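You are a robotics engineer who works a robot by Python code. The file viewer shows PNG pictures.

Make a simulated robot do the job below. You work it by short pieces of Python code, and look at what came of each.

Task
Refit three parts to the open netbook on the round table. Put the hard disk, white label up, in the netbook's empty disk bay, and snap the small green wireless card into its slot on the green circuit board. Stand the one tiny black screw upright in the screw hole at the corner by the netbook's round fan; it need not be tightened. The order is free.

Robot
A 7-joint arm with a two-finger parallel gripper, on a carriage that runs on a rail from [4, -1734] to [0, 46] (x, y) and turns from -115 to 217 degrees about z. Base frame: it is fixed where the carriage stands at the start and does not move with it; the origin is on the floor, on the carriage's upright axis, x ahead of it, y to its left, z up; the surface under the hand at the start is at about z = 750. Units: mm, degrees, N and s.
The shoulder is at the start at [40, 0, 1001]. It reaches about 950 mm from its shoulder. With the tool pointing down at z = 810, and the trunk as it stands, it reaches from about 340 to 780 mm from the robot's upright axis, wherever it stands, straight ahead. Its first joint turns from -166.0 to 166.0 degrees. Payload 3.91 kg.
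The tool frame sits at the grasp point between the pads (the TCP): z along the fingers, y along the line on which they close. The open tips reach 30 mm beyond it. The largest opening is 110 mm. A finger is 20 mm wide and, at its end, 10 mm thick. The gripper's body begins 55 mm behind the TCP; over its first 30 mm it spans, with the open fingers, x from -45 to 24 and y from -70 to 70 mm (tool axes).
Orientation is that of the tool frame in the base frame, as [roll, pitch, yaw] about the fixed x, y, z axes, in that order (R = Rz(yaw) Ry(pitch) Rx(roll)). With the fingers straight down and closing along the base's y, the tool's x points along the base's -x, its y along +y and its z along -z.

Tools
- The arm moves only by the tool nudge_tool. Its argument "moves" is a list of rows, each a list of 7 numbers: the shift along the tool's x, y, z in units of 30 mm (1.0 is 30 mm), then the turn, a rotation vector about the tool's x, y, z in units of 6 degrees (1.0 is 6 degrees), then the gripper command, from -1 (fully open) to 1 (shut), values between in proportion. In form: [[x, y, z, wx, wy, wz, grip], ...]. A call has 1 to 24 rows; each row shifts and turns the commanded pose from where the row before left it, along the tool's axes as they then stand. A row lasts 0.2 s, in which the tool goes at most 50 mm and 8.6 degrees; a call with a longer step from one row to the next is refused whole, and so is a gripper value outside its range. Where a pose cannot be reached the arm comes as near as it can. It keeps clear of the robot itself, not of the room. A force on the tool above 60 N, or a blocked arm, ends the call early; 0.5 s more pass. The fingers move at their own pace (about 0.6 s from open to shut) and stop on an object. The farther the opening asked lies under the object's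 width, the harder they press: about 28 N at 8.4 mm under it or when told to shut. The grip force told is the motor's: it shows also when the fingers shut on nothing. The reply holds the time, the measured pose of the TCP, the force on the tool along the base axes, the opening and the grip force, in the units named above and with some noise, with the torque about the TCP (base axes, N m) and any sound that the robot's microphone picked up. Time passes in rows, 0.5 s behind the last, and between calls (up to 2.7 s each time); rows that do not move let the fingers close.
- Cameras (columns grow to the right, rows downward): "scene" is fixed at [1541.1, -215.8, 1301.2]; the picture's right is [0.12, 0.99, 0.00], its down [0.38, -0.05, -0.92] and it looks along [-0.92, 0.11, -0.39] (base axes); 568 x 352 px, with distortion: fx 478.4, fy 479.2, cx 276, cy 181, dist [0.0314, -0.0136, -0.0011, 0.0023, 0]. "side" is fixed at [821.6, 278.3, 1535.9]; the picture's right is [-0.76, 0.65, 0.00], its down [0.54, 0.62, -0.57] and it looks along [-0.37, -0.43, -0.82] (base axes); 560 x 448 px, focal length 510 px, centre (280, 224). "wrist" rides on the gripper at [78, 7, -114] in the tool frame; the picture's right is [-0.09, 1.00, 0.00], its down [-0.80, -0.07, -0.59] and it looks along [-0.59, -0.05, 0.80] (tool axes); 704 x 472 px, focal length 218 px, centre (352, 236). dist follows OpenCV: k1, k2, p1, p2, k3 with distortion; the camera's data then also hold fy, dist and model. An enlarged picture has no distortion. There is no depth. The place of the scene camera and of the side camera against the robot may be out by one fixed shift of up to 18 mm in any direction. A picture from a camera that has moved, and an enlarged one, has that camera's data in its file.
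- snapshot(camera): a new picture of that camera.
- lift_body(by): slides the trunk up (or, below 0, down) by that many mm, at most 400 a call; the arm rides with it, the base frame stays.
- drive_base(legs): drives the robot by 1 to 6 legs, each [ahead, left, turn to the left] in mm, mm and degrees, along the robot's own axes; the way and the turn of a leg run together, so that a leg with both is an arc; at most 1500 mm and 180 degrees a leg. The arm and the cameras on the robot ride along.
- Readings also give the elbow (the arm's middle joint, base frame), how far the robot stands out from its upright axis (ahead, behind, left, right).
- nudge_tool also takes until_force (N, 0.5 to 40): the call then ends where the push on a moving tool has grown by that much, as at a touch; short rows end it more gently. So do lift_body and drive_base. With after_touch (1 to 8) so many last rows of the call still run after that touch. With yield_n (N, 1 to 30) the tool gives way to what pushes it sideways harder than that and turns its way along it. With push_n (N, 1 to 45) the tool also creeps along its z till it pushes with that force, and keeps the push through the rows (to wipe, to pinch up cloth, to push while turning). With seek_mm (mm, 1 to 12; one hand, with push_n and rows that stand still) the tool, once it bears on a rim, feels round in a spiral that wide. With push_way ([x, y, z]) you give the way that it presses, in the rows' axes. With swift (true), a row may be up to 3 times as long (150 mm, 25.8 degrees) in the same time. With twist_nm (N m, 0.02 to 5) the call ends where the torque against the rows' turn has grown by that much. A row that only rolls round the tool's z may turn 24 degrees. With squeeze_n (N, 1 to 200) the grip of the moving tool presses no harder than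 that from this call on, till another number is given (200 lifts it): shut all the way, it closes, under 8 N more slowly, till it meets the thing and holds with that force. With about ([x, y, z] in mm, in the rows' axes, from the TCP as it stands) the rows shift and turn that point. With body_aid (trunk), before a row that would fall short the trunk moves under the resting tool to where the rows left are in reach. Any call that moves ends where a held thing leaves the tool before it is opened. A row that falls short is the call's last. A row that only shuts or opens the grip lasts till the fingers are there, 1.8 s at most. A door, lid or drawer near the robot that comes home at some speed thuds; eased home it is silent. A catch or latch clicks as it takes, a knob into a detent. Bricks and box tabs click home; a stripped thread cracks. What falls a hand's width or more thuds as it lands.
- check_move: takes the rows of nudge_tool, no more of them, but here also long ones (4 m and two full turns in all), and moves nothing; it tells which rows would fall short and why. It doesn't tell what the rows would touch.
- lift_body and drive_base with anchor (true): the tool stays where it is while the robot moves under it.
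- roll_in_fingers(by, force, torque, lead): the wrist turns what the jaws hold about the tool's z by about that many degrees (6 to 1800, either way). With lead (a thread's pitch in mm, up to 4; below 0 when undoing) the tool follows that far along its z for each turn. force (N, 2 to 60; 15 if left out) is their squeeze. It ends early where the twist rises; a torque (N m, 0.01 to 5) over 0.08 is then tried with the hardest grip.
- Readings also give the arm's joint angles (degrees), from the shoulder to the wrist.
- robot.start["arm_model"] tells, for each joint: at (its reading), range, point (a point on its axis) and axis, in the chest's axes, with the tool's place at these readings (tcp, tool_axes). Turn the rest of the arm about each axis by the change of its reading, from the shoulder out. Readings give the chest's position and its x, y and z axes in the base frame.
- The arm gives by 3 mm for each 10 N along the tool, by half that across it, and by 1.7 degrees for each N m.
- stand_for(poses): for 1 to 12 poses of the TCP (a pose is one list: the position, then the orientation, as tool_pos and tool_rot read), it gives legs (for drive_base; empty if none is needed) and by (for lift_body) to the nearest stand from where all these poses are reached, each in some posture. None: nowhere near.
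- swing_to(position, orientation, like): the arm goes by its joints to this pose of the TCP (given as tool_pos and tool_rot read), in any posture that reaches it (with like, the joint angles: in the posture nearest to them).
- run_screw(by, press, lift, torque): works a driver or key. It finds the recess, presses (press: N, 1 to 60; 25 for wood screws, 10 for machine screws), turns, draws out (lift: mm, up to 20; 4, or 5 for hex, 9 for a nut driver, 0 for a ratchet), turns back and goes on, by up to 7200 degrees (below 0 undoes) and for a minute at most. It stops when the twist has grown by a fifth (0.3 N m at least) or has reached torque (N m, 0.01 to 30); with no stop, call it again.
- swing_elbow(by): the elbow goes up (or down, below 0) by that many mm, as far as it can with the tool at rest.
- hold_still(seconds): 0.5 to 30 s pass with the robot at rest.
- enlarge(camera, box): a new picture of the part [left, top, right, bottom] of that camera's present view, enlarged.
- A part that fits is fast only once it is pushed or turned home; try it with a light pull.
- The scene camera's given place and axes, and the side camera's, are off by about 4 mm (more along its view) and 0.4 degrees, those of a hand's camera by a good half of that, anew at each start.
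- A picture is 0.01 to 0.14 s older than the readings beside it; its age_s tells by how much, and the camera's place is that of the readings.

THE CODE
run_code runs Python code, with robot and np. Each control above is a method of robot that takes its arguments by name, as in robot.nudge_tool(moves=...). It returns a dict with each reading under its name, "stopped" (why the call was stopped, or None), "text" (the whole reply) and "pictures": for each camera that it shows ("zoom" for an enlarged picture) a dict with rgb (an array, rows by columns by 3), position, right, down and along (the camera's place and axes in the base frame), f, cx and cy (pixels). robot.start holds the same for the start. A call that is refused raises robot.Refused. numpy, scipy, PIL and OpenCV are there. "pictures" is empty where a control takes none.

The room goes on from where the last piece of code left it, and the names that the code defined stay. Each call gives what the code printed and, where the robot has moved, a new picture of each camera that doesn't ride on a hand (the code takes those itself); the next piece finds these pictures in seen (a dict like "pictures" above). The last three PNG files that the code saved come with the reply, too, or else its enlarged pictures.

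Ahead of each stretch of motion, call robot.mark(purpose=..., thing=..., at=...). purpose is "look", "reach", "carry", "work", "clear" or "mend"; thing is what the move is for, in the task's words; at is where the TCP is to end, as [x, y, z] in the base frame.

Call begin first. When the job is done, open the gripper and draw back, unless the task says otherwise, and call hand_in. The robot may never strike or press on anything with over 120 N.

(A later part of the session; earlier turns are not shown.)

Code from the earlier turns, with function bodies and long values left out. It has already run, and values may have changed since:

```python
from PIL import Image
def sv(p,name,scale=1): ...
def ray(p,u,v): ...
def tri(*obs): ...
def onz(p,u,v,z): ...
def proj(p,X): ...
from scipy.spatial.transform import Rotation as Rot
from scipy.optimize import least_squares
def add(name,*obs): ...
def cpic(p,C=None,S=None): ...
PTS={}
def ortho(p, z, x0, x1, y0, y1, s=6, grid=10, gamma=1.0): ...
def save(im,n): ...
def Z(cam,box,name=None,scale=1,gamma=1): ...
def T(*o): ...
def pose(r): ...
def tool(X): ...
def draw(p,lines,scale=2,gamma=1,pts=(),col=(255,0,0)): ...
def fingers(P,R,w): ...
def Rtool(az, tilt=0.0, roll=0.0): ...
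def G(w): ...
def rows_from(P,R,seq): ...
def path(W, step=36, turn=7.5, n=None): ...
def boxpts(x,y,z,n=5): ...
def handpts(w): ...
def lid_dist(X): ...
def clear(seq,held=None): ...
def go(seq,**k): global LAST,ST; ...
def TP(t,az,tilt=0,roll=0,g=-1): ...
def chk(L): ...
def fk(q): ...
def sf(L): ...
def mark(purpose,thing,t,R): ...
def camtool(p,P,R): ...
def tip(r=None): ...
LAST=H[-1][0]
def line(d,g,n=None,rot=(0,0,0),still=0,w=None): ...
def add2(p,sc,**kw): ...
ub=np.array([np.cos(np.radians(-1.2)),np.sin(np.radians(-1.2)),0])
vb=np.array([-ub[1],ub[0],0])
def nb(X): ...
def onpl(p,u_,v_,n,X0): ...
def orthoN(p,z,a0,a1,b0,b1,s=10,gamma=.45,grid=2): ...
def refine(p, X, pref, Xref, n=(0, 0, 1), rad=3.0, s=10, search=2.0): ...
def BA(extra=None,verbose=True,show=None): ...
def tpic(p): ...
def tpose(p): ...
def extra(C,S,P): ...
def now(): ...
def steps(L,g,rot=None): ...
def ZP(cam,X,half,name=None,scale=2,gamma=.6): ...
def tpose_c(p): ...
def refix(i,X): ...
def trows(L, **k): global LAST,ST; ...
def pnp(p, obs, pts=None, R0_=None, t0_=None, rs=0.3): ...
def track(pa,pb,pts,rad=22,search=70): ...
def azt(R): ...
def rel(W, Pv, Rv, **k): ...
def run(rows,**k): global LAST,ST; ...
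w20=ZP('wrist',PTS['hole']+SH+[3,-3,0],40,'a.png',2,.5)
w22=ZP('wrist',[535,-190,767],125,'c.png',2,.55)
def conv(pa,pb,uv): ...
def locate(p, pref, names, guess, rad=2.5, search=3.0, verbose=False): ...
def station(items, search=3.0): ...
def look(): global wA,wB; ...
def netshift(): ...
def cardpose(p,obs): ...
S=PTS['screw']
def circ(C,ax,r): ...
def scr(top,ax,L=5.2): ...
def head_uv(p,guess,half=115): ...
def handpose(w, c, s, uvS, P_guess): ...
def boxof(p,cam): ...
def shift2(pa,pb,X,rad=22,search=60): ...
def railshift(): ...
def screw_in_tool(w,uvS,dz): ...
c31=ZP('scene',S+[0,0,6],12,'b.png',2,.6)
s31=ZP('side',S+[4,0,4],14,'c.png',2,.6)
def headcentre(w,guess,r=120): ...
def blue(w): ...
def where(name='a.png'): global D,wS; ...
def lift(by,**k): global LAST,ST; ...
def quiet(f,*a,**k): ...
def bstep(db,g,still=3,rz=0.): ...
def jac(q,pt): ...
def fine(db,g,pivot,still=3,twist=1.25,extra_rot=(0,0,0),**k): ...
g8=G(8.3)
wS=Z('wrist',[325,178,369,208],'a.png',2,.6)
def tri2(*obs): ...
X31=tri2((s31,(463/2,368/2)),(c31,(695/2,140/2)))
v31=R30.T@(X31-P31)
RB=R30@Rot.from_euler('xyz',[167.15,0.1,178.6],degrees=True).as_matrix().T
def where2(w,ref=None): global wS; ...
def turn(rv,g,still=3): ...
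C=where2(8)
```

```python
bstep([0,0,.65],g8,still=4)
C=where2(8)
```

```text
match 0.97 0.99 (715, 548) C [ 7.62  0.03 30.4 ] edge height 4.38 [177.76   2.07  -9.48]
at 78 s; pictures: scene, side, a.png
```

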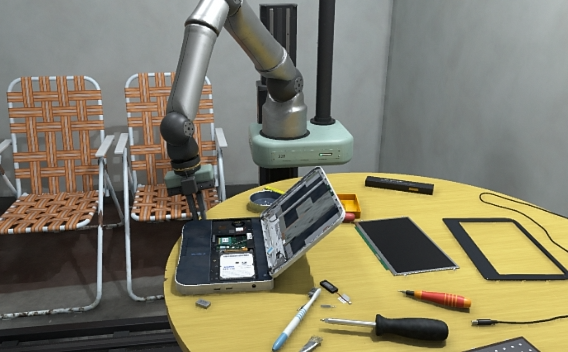

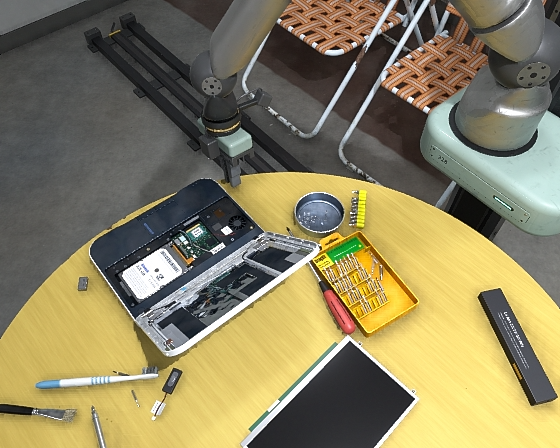

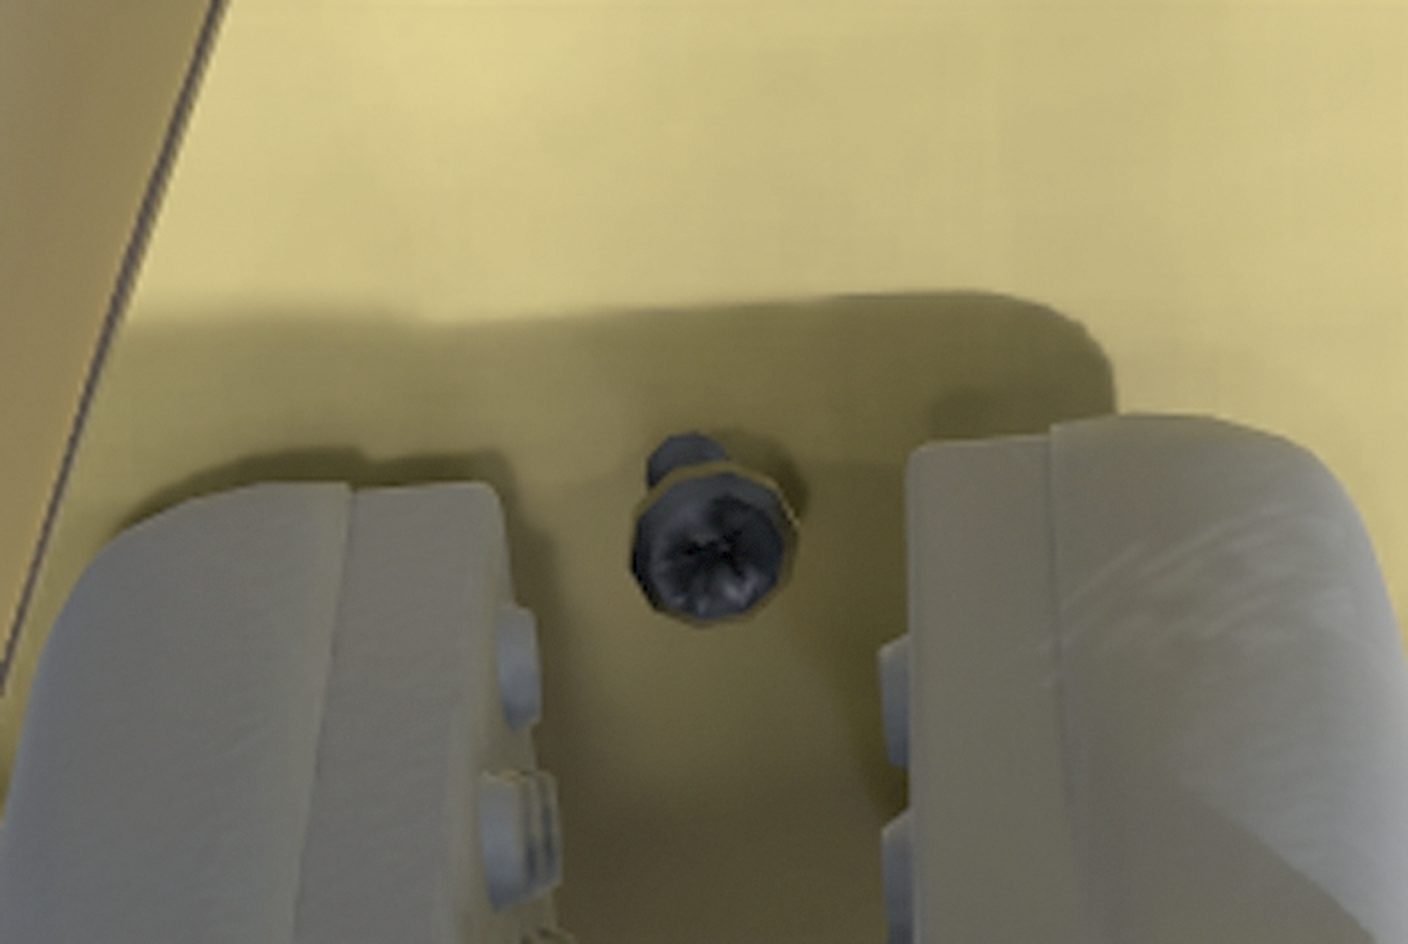

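```python
print(LAST['text'])
print({k:v for k,v in LAST.items() if k not in('text','pictures')})
for i in range(3):
    r=robot.snapshot(camera='wrist'); p=r['pictures']['wrist']; print({k:v for k,v in p.items() if k!='rgb'}, r.get('tool_pos'), r.get('tool_rot'))
print(Rot.from_matrix(RB).as_rotvec(degrees=True))
```

```text
clock: 77.6
tool_pos: [464.4, -272.7, 783.0]
tool_rot: [170.5, 2.0, 177.5]
wrist_force: [-0.1, 0.1, -0.3]
mean force: [0.27, 0.17, -0.09]
wrist_torque: [0.0, -0.02, 0.01]
grip_width: 7.9
grasp_force: 0.1
joint angles: [43.8, 41.9, 9.6, 103.8, 4.2, 38.5, -37.4]
elbow: [246.2, -188.5, 1258.1]
joints allow a turn about the tool's z of: [250.0, -190.0]
trunk travel left (down, up): [-446.0, 144.0]
robot x, y, heading: [-0.0, -1.1, -0.1]
stands out: [515.0, 209.0, 256.0, 1944.0]
chest position: [1.0, -0.5, 1001.3]
chest axes: [[1.0, 0.0, 0.0], [0.0, 1.0, 0.0], [0.0, 0.0, 1.0]]
{'stopped': None, 'clock': 77.6, 'tool_pos': [464.4, -272.7, 783.0], 'tool_rot': [170.5, 2.0, 177.5], 'wrist_force': [-0.1, 0.1, -0.3], 'mean force': [0.27, 0.17, -0.09], 'wrist_torque': [0.0, -0.02, 0.01], 'grip_width': 7.9, 'grasp_force': 0.1, 'joint angles': [43.8, 41.9, 9.6, 103.8, 4.2, 38.5, -37.4], 'elbow': [246.2, -188.5, 1258.1], "joints allow a turn about the tool's z of": [250.0, -190.0], 'trunk travel left (down, up)': [-446.0, 144.0], 'robot x, y, heading': [-0.0, -1.1, -0.1], 'stands out': [515.0, 209.0, 256.0, 1944.0], 'chest position': [1.0, -0.5, 1001.3], 'chest axes': [[1.0, 0.0, 0.0], [0.0, 1.0, 0.0], [0.0, 0.0, 1.0]]}
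{'position': array([ 382.4, -282.2,  893.5]), 'right': array([0.13, 0.98, 0.17]), 'down': array([ 0.77, -0.2 ,  0.6 ]), 'along': array([ 0.62,  0.05, -0.78]), 'f': 217.7, 'cx': 352.0, 'cy': 236.0, 'age_s': 0.116} None None
{'position': array([ 382.4, -282.2,  893.5]), 'right': array([0.13, 0.98, 0.17]), 'down': array([ 0.77, -0.2 ,  0.6 ]), 'along': array([ 0.62,  0.05, -0.78]), 'f': 217.7, 'cx': 352.0, 'cy': 236.0, 'age_s': 0.116} None None
{'position': array([ 382.4, -282.2,  893.5]), 'right': array([0.13, 0.98, 0.17]), 'down': array([ 0.77, -0.2 ,  0.6 ]), 'along': array([ 0.62,  0.05, -0.78]), 'f': 217.7, 'cx': 352.0, 'cy': 236.0, 'age_s': 0.116} None None
[-0.02 -0.07  0.26]
at 78 s; pictures: none, as the robot has not moved
```

```python
def eul(e): return Rot.from_euler('xyz',e,degrees=True).as_matrix()
GP=np.array([464.,-273,783]); GE=np.array([170.5,2.,177.5])
Xs=GP+eul(GE)@C
for e,dp in [([170.5,6,177.5],[-2,0,0]),([170.5,5.5,177.5],[-2,0,0]),([170.5,6.5,177.5],[-2,0,0]),([170.5,6,178],[-2,0,0]),([170.5,6,177],[-2,0,0])]:
    R=eul(e); c=R.T@(Xs-GP-dp); up=R.T@[0,0,1.]
    print(e,dp,c,(4.6+(np.array([c[0],1.9,30.93])-c)@up).round(2),(4.6+(np.array([10,-14,30.93])-c)@up).round(2))
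```

```text
[170.5, 6, 177.5] [-2, 0, 0] [ 7.71  0.19 30.02] 3.99 1.14
[170.5, 5.5, 177.5] [-2, 0, 0] [ 7.45  0.17 30.08] 4.05 1.2
[170.5, 6.5, 177.5] [-2, 0, 0] [ 7.97  0.2  29.95] 3.92 1.08
[170.5, 6, 178] [-2, 0, 0] [ 7.66  0.22 30.03] 3.99 1.14
[170.5, 6, 177] [-2, 0, 0] [ 7.75  0.15 30.01] 3.98 1.14
at 78 s; pictures: none, as the robot has not moved
```

```python
def grid(P,E,g,n=1,still=3,**k):
    global GP,GE
    P=np.array(P,float);E=np.array(E,float)
    seq=[(GP+(P-GP)*t,eul(GE+(E-GE)*t),g) for t in np.arange(1,n+1)/n]+[(P,eul(E),g)]*still
    quiet(run,rows_from(GP,eul(GE),seq),**k); GP,GE=P,E
    print(LAST['stopped'],LAST['tool_pos'],LAST['tool_rot'],'F',LAST.get('mean force',LAST['wrist_force']),'w',LAST['grip_width'],LAST['grasp_force'],[l for l in LAST['text'].split('\n') if 'sound' in l or 'heard' in l])
robot.mark(purpose='reach',thing='black screw',at=[462,-273,783])
grid([462,-273,783],[170.5,6,177.5],g8,n=2,still=3)
C=where2(8)
```

```text
None [462.8, -272.2, 785.1] [170.6, 6.0, 177.5] F [-0.11, 0.11, 0.39] w 7.9 0.2 []
match 0.99 0.94 (706, 561) C [ 7.39 -0.2  30.32] edge height 4.34 [177.76   6.07  -9.38]
at 79 s; pictures: scene, side, a.png
```

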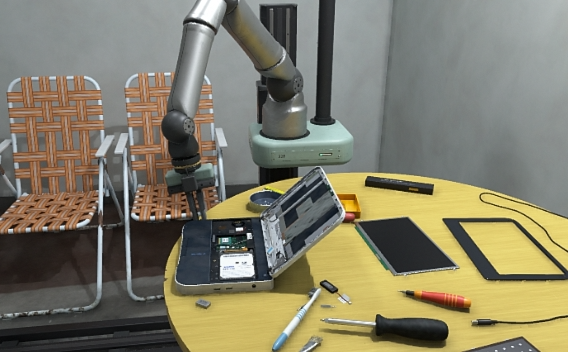

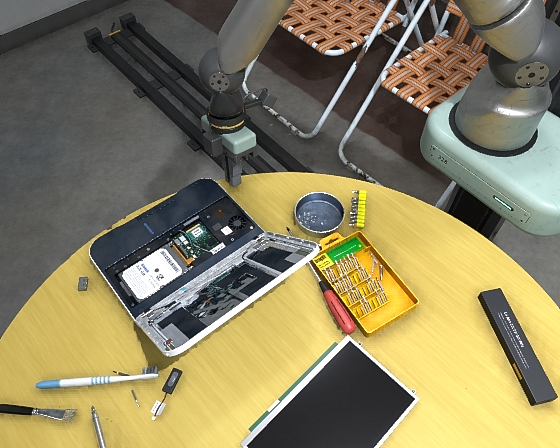

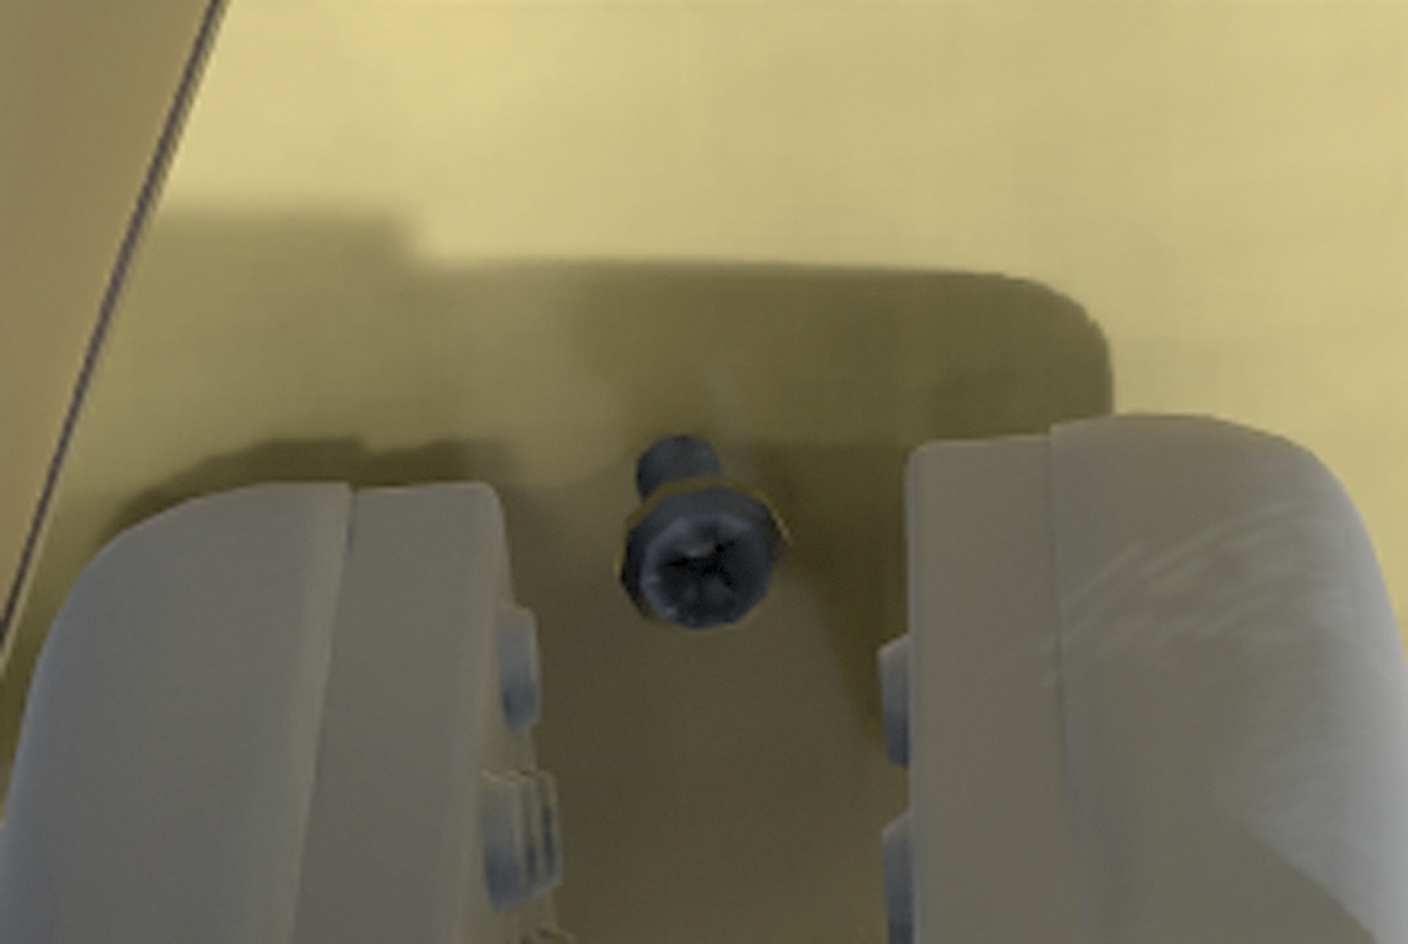

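```python
print(v31,X31)
c=ZP('scene',S+[0,0,6],12); s=ZP('side',S+[4,0,4],14)
def up2(p,g=.6): return (255*(p['rgb']/255.)**g).astype(np.uint8)
Image.fromarray(np.hstack([up2(c31),up2(c)])).save('a.png'); Image.fromarray(np.hstack([up2(s31),up2(s)])).save('b.png')
```

```text
[-9.78 18.98  1.07] [ 475.53 -254.19  786.68]
at 79 s; pictures: a.png, b.png
```

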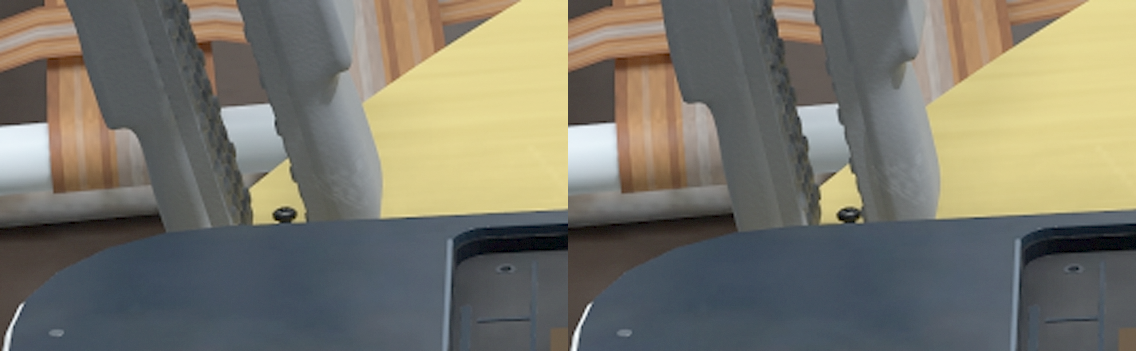

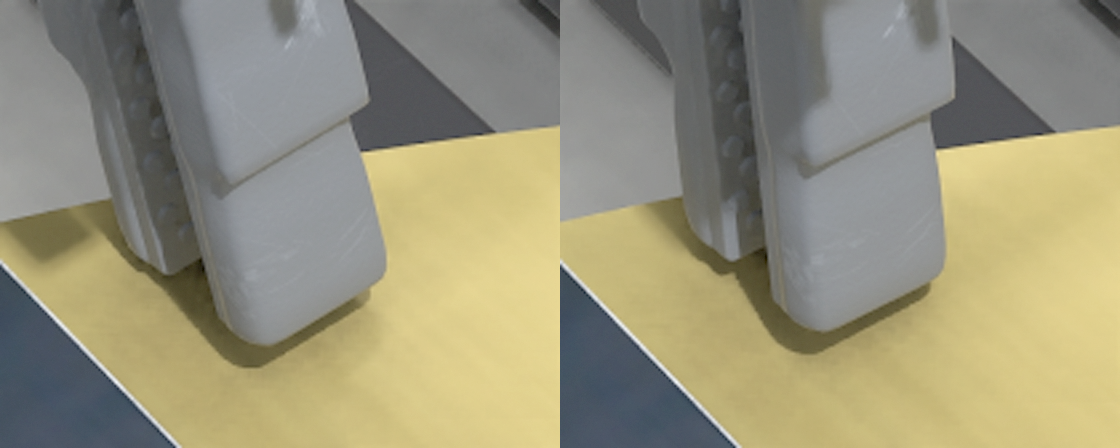

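```python
for e,P in [([168.5,0,177.5],[465,-274,782])]:
    R=eul(e); c=R.T@(Xs-P); up=R.T@[0,0,1.]
    print(e,P,c,(4.6+(np.array([c[0],1.9,30.93])-c)@up).round(2),(4.6+(np.array([10,-14,30.93])-c)@up).round(2))
robot.mark(purpose='reach',thing='black screw',at=[465,-274,782])
grid([465,-274,782],[168.5,0,177.5],g8,n=3,still=3)
C=where2(8)
```

```text
[168.5, 0, 177.5] [465, -274, 782] [ 7.61  0.06 29.83] 3.89 0.72
None [466.0, -273.8, 784.6] [168.5, 0.0, 177.2] F [-0.18, -0.1, 0.03] w 7.9 0.0 []
match 0.97 0.99 (697, 543) C [ 7.58 -0.41 30.78] edge height 4.92 [177.46   0.07 -11.48]
at 80 s; pictures: scene, side, a.png
```

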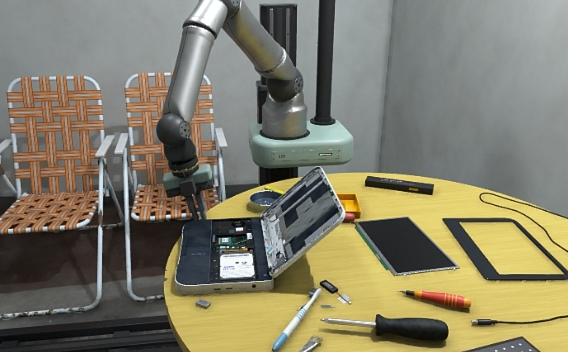

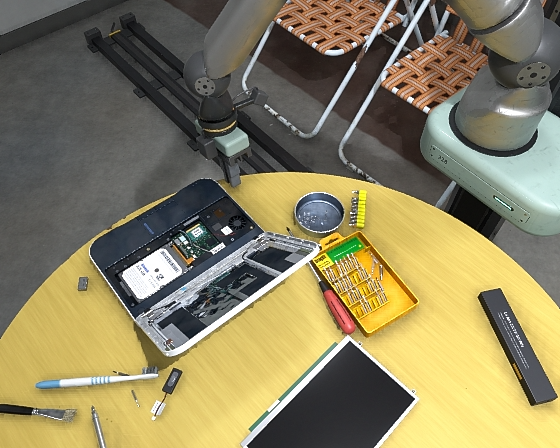

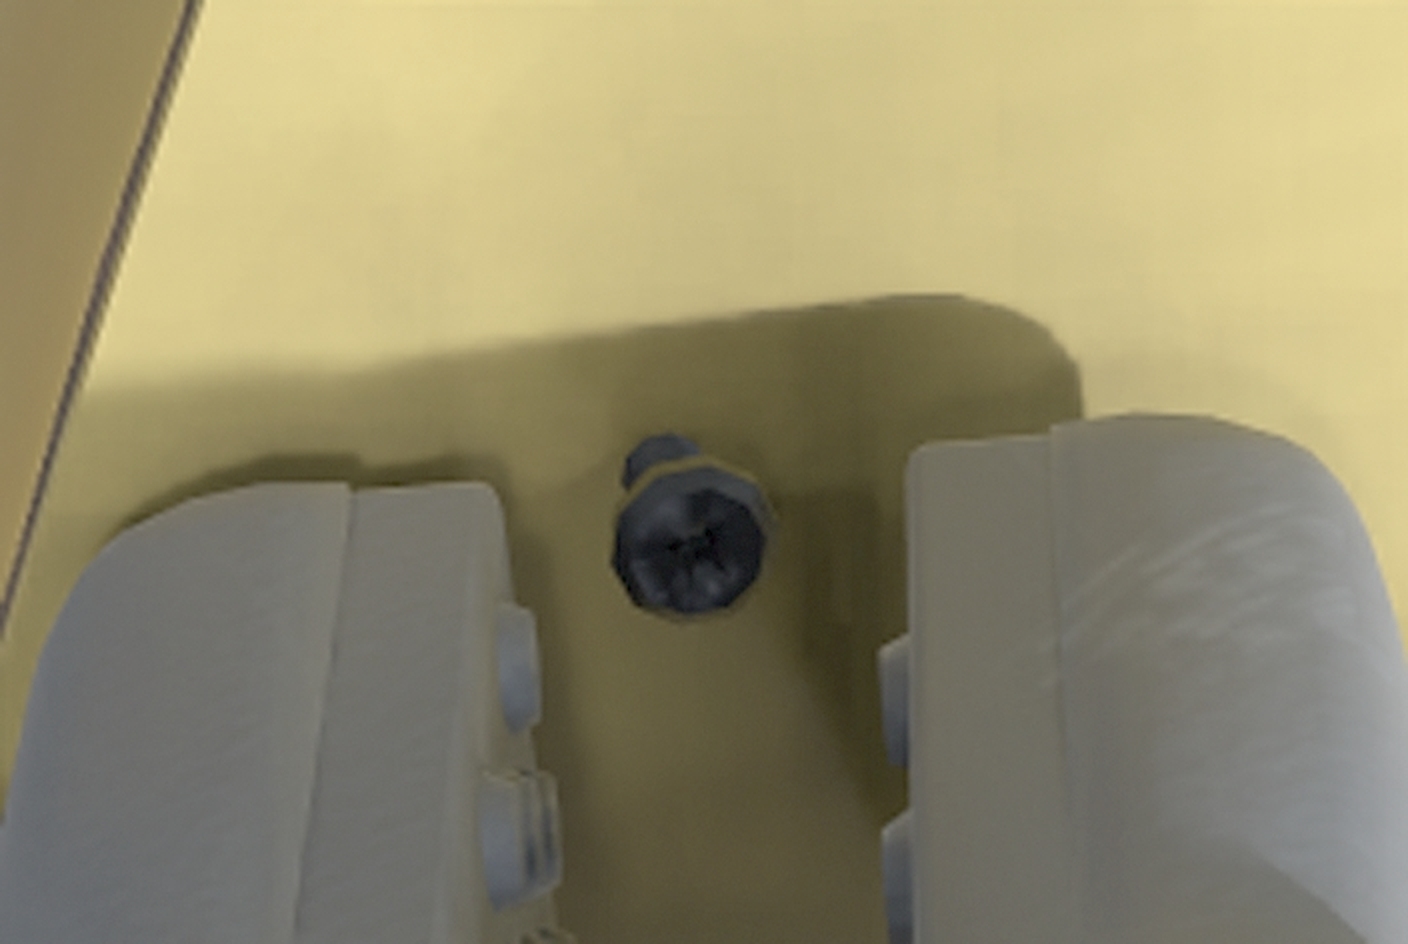

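```python
bstep([0,0,-.8],g8,still=3); print(LAST['tool_pos'],LAST['tool_rot'],LAST['mean force'])
C=where2(8)
```

```text
[464.6, -273.7, 783.4] [168.5, 0.0, 177.4] [0.06, 0.29, -0.17]
match 0.97 0.99 (702, 559) C [ 7.8  -0.25 29.45] edge height 3.58 [177.66   0.07 -11.48]
at 81 s; pictures: scene, side, a.png
```

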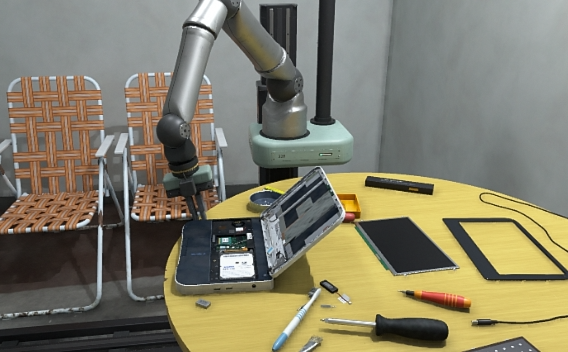

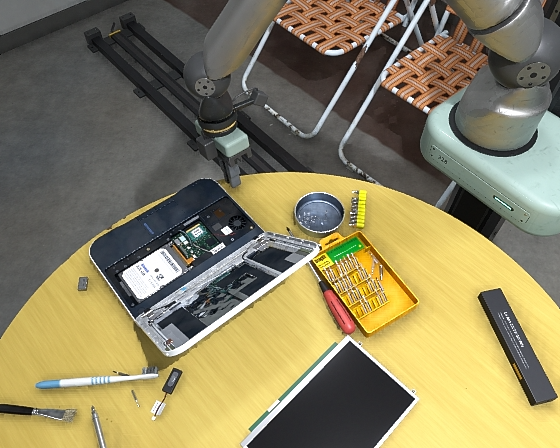

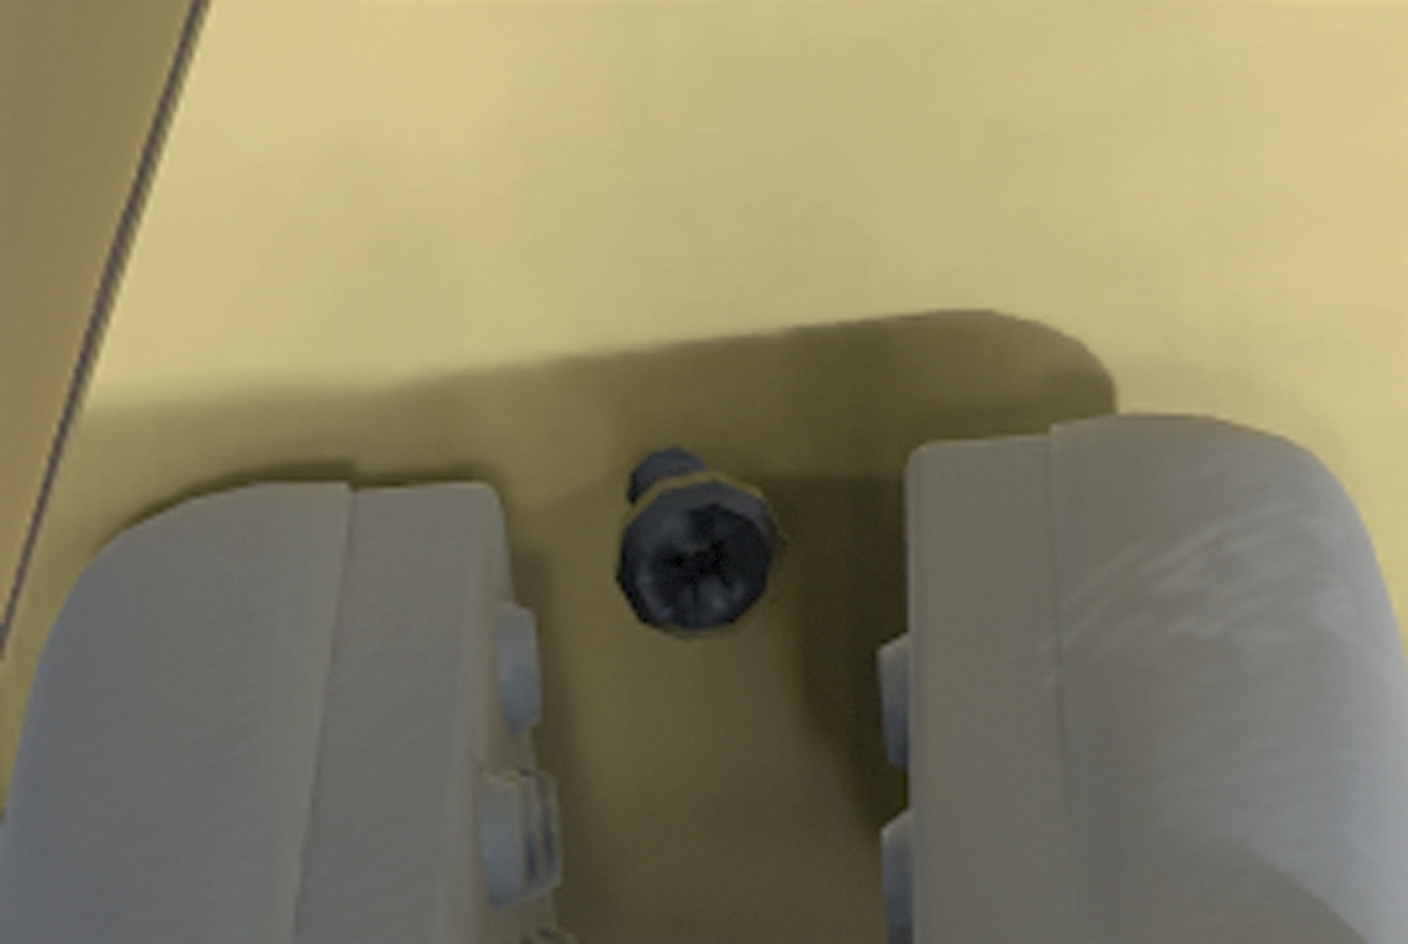

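```python
w40=wS
g2=G(2.9)
run([[0,0,0,0,0,0,g2]]*3)
w41=Z('wrist',[325,178,369,208],'a.png',2,.6)
c41=ZP('scene',S+[0,0,6],12,'b.png')
```

```text
clock: 82.1
tool_pos: [464.6, -273.7, 783.4]
tool_rot: [168.5, 0.1, 177.4]
wrist_force: [-0.3, -1.3, -0.2]
mean force: [0.04, -0.19, -0.36]
wrist_torque: [0.03, 0.01, -0.01]
grip_width: 3.0
grasp_force: 3.2
tip [ 464.92 -267.73  754.  ]
at 82 s; pictures: scene, side, a.png, b.png
```

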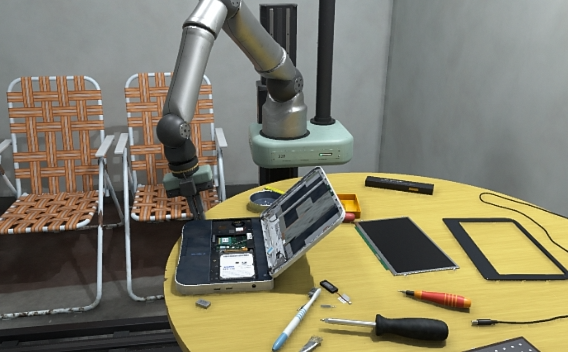

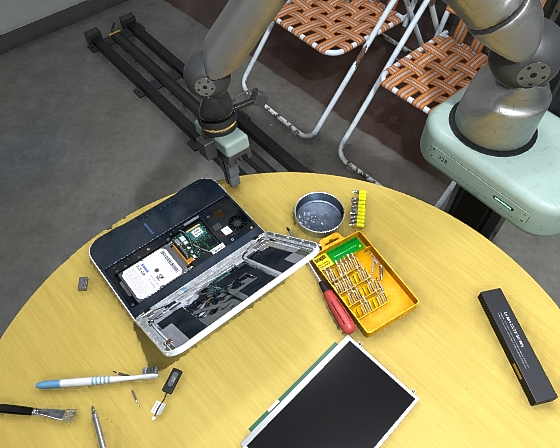

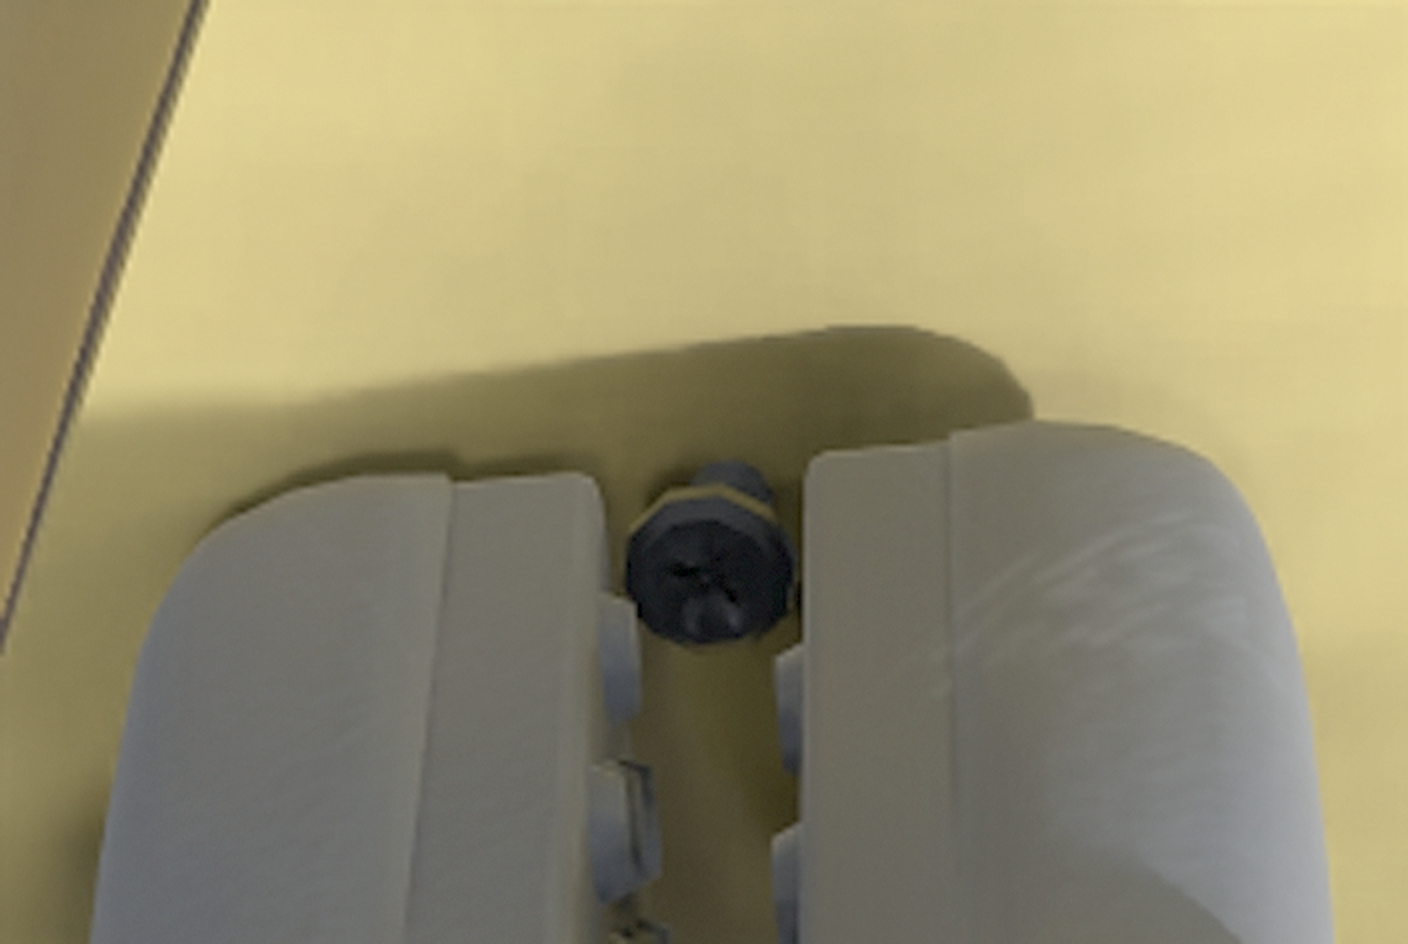

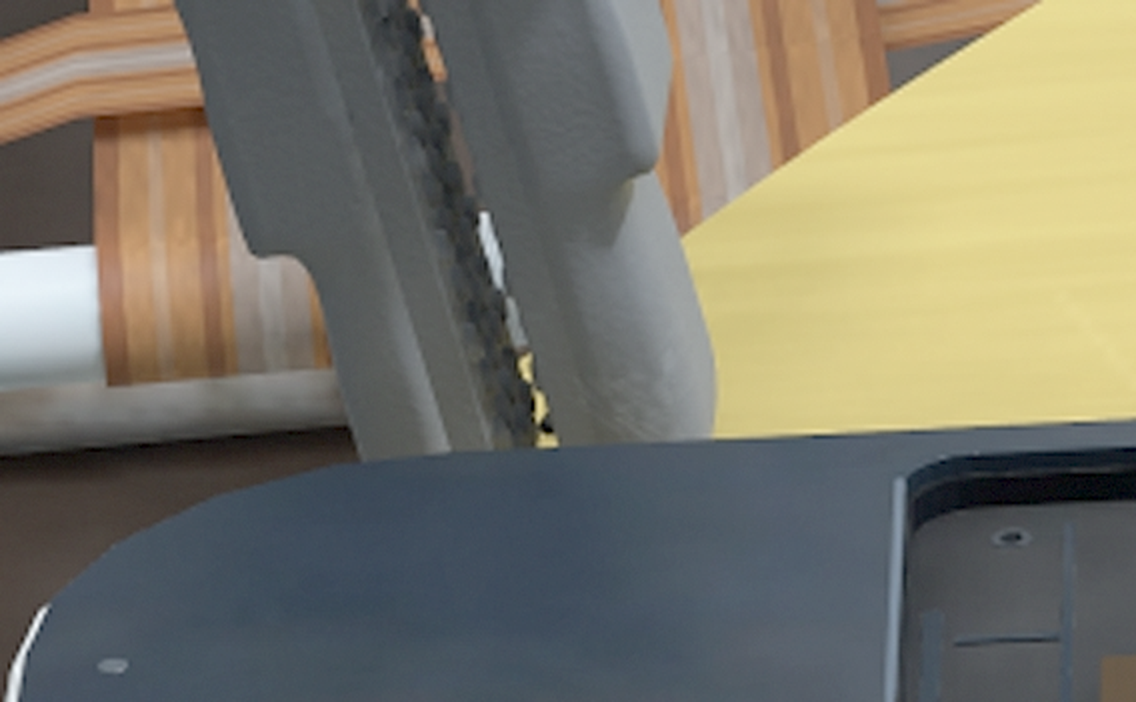

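```python
w42=Z('wrist',[325,178,369,208],'a.png',2,.6)
robot.mark(purpose='carry',thing='black screw',at=[518,-159,801])
quiet(trows,[(*(now()[1].T@[0,0,1.7]),0,0,0,g2)]*2+[(0,0,0,0,0,0,g2)]); print(LAST['stopped'],LAST['tool_pos'],LAST['grip_width'],LAST['grasp_force'])
w43=Z('wrist',[325,178,369,208],'b.png',2,.6)
c43=ZP('scene',S+[0,0,6],12,'c.png')
```

```text
None [465.8, -273.5, 786.7] 3.0 3.2
at 83 s; pictures: scene, side, a.png, b.png, c.png
```

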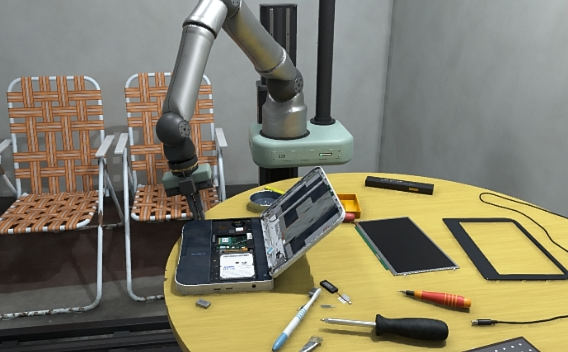

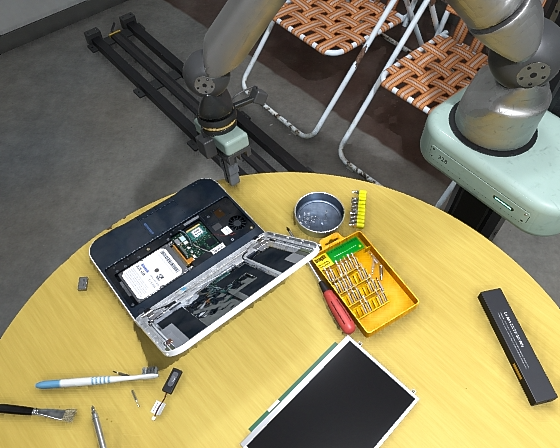

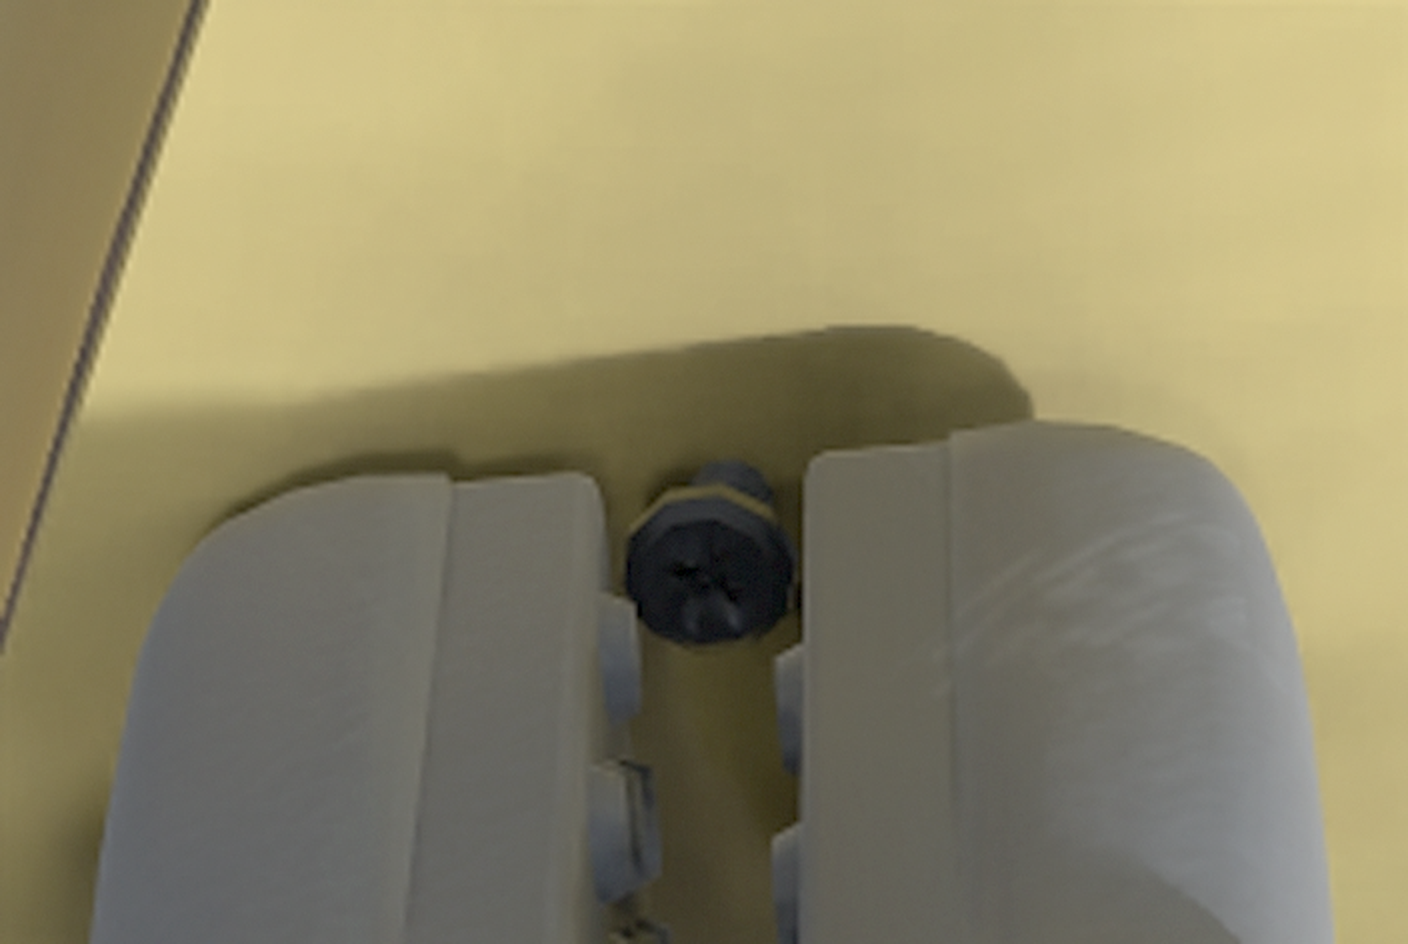

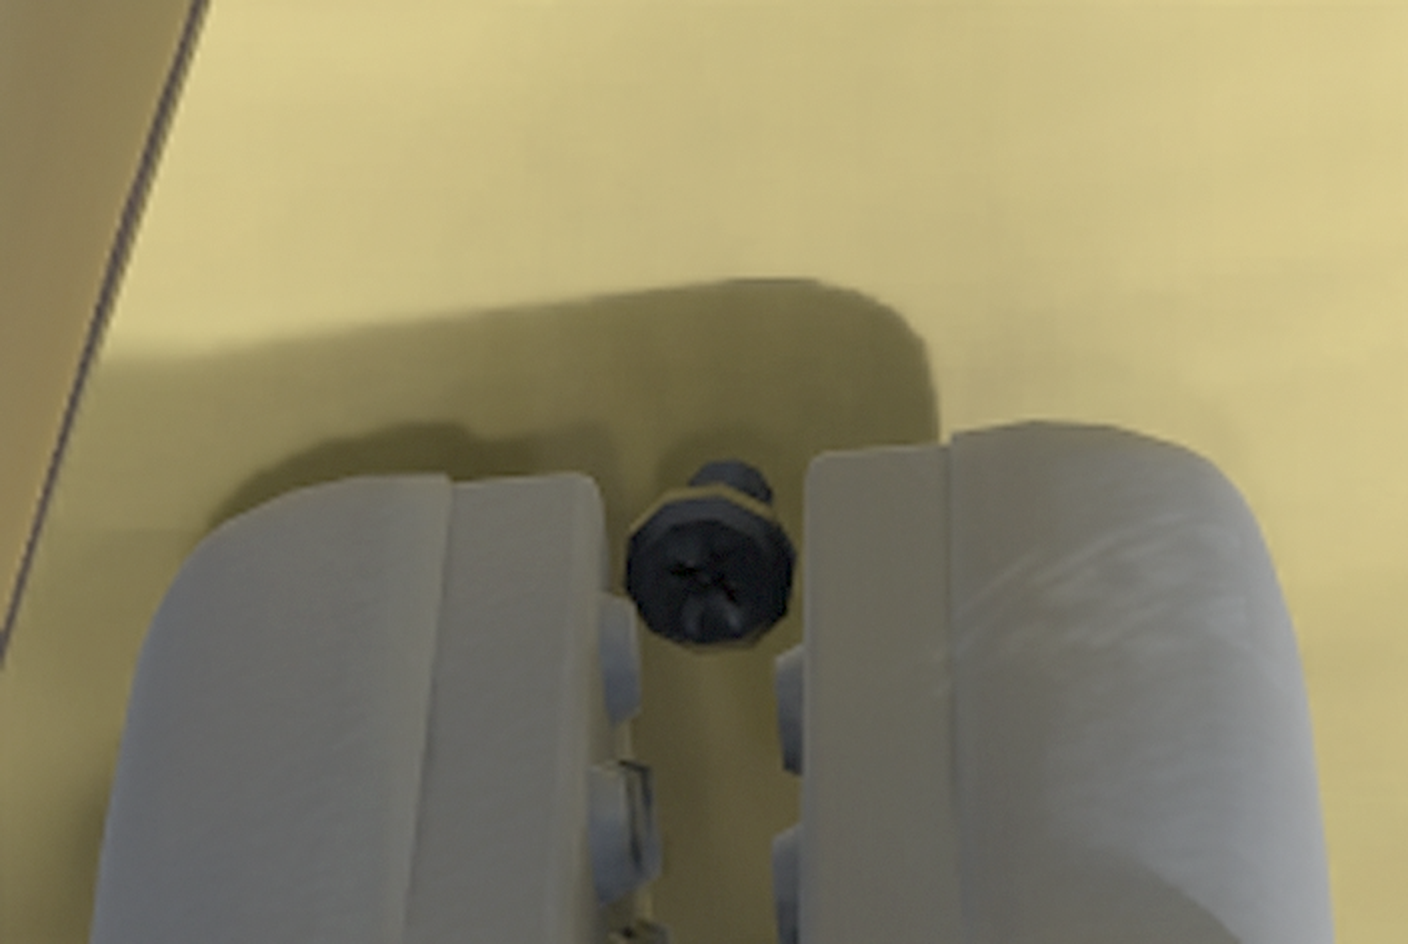

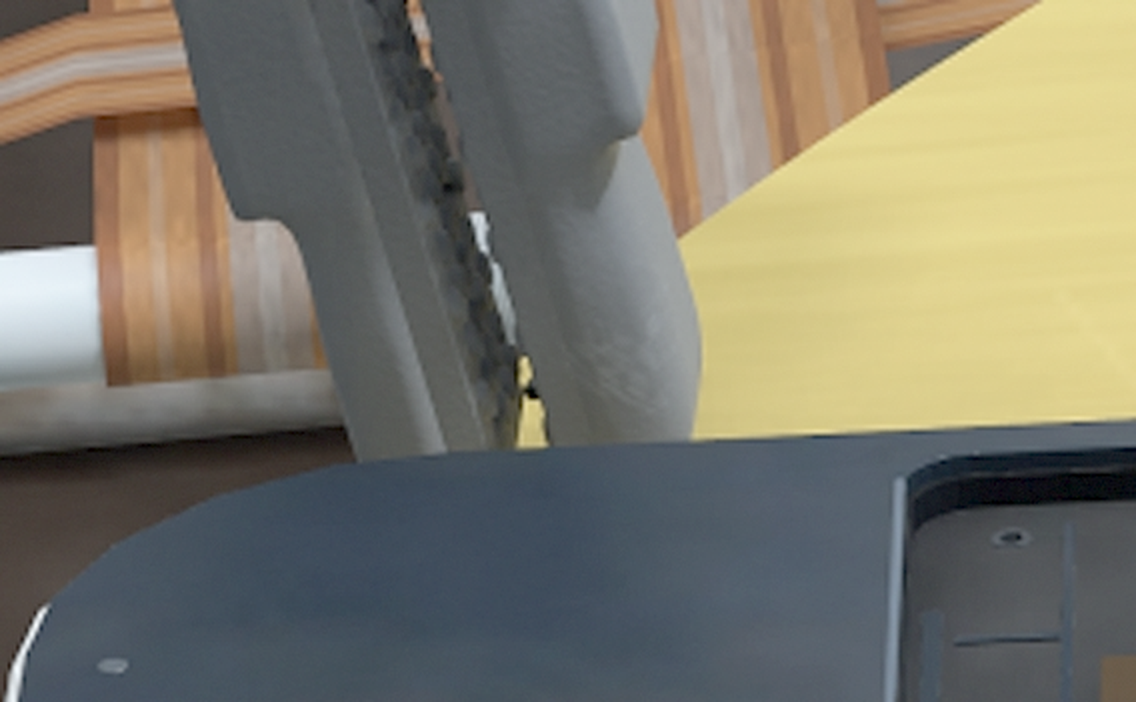

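```python
q=cpic(tpic(w43)); up=(RB@now()[1]).T@np.array([0,0,1.])
def fitscrew(head,tipx,tipy,z0):
    def f(x):
        c=np.array([x[0],x[1],z0]); ax=np.array([x[2],x[3],1.]); ax/=np.linalg.norm(ax)
        uv=np.array([proj(q,X) for X in circ(c+4.3*ax,ax,1.0)])*2
        return np.r_[proj(q,c+.2*ax)*2-head,(uv[:,0].min()+uv[:,0].max())/2-tipx,uv[:,1].min()-tipy]
    x=least_squares(f,[7.6,0,0,0]).x; ax=np.array([x[2],x[3],1.]); return np.array([x[0],x[1],z0]),ax/np.linalg.norm(ax)
c0,a0=fitscrew([697,556],668,448,29.65); print(c0,a0,-up)
c1,a1=fitscrew([711,567],731,461,29.6); print(c1,a1, np.degrees(a1[:2]))
A=draw(tpic(w40),scr(c0-.6*a0,-a0),4,.5)[800:1400,1100:1700]; B=draw(tpic(w43),scr(c1-.6*a1,-a1),4,.5)[800:1400,1100:1700]
Image.fromarray(np.hstack([A,B])).save('a.png')
Image.fromarray(draw(w20,[circ(PTS['Nhole'],np.array([0,0,1.]),1)],2,.5)).save('b.png')
Image.fromarray(draw(w22,[circ(PTS['Nhole'],np.array([0,0,1.]),1)],2,.5,pts=[PTS[n] for n in ['Nrl','Nrh','Nrg','Nrf']])).save('c.png')
print({k:v for k,v in PTS.items() if k[0]=='N'},ub,vb)
```

```text
[ 7.45 -0.27 29.65] [-0.03 -0.19  0.98] [ 0.   -0.2   0.98]
[ 7.17 -0.03 29.6 ] [-0.07  0.09  0.99] [-4.28  5.26]
{'Nrg': array([ 556.15, -222.54,  767.64]), 'Nrh': array([ 531.25, -219.98,  767.64]), 'Nrl': array([ 509.  , -231.52,  767.62]), 'Nrf': array([ 552.62, -154.51,  767.59]), 'Nso1': array([ 579.69, -200.47,  761.99]), 'Nso2': array([ 603.59, -201.06,  762.05]), 'Nsmd4': array([ 574.98, -216.12,  761.  ]), 'NlipL': array([ 575.15, -221.41,  762.04]), 'NroofL': array([ 575.29, -225.34,  764.36]), 'Nra': array([ 639.85, -228.78,  767.67]), 'Nrb': array([ 629.68, -235.  ,  767.66]), 'Nch1': array([ 574.98, -186.8 ,  762.03]), 'Nch2': array([ 575.51, -171.05,  761.86]), 'Nch3': array([ 590.99, -171.31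,  762.66]), 'Nch4': array([ 590.86, -186.95,  761.84]), 'Nhole': array([ 510.67, -152.6 ,  767.53]), 'NroofR': array([ 606.72, -226.26,  764.62]), 'NlipR': array([ 606.28, -221.99,  761.86])} [ 1.   -0.02  0.  ] [0.02 1.   0.  ]
at 83 s; pictures: a.png, b.png, c.png
```

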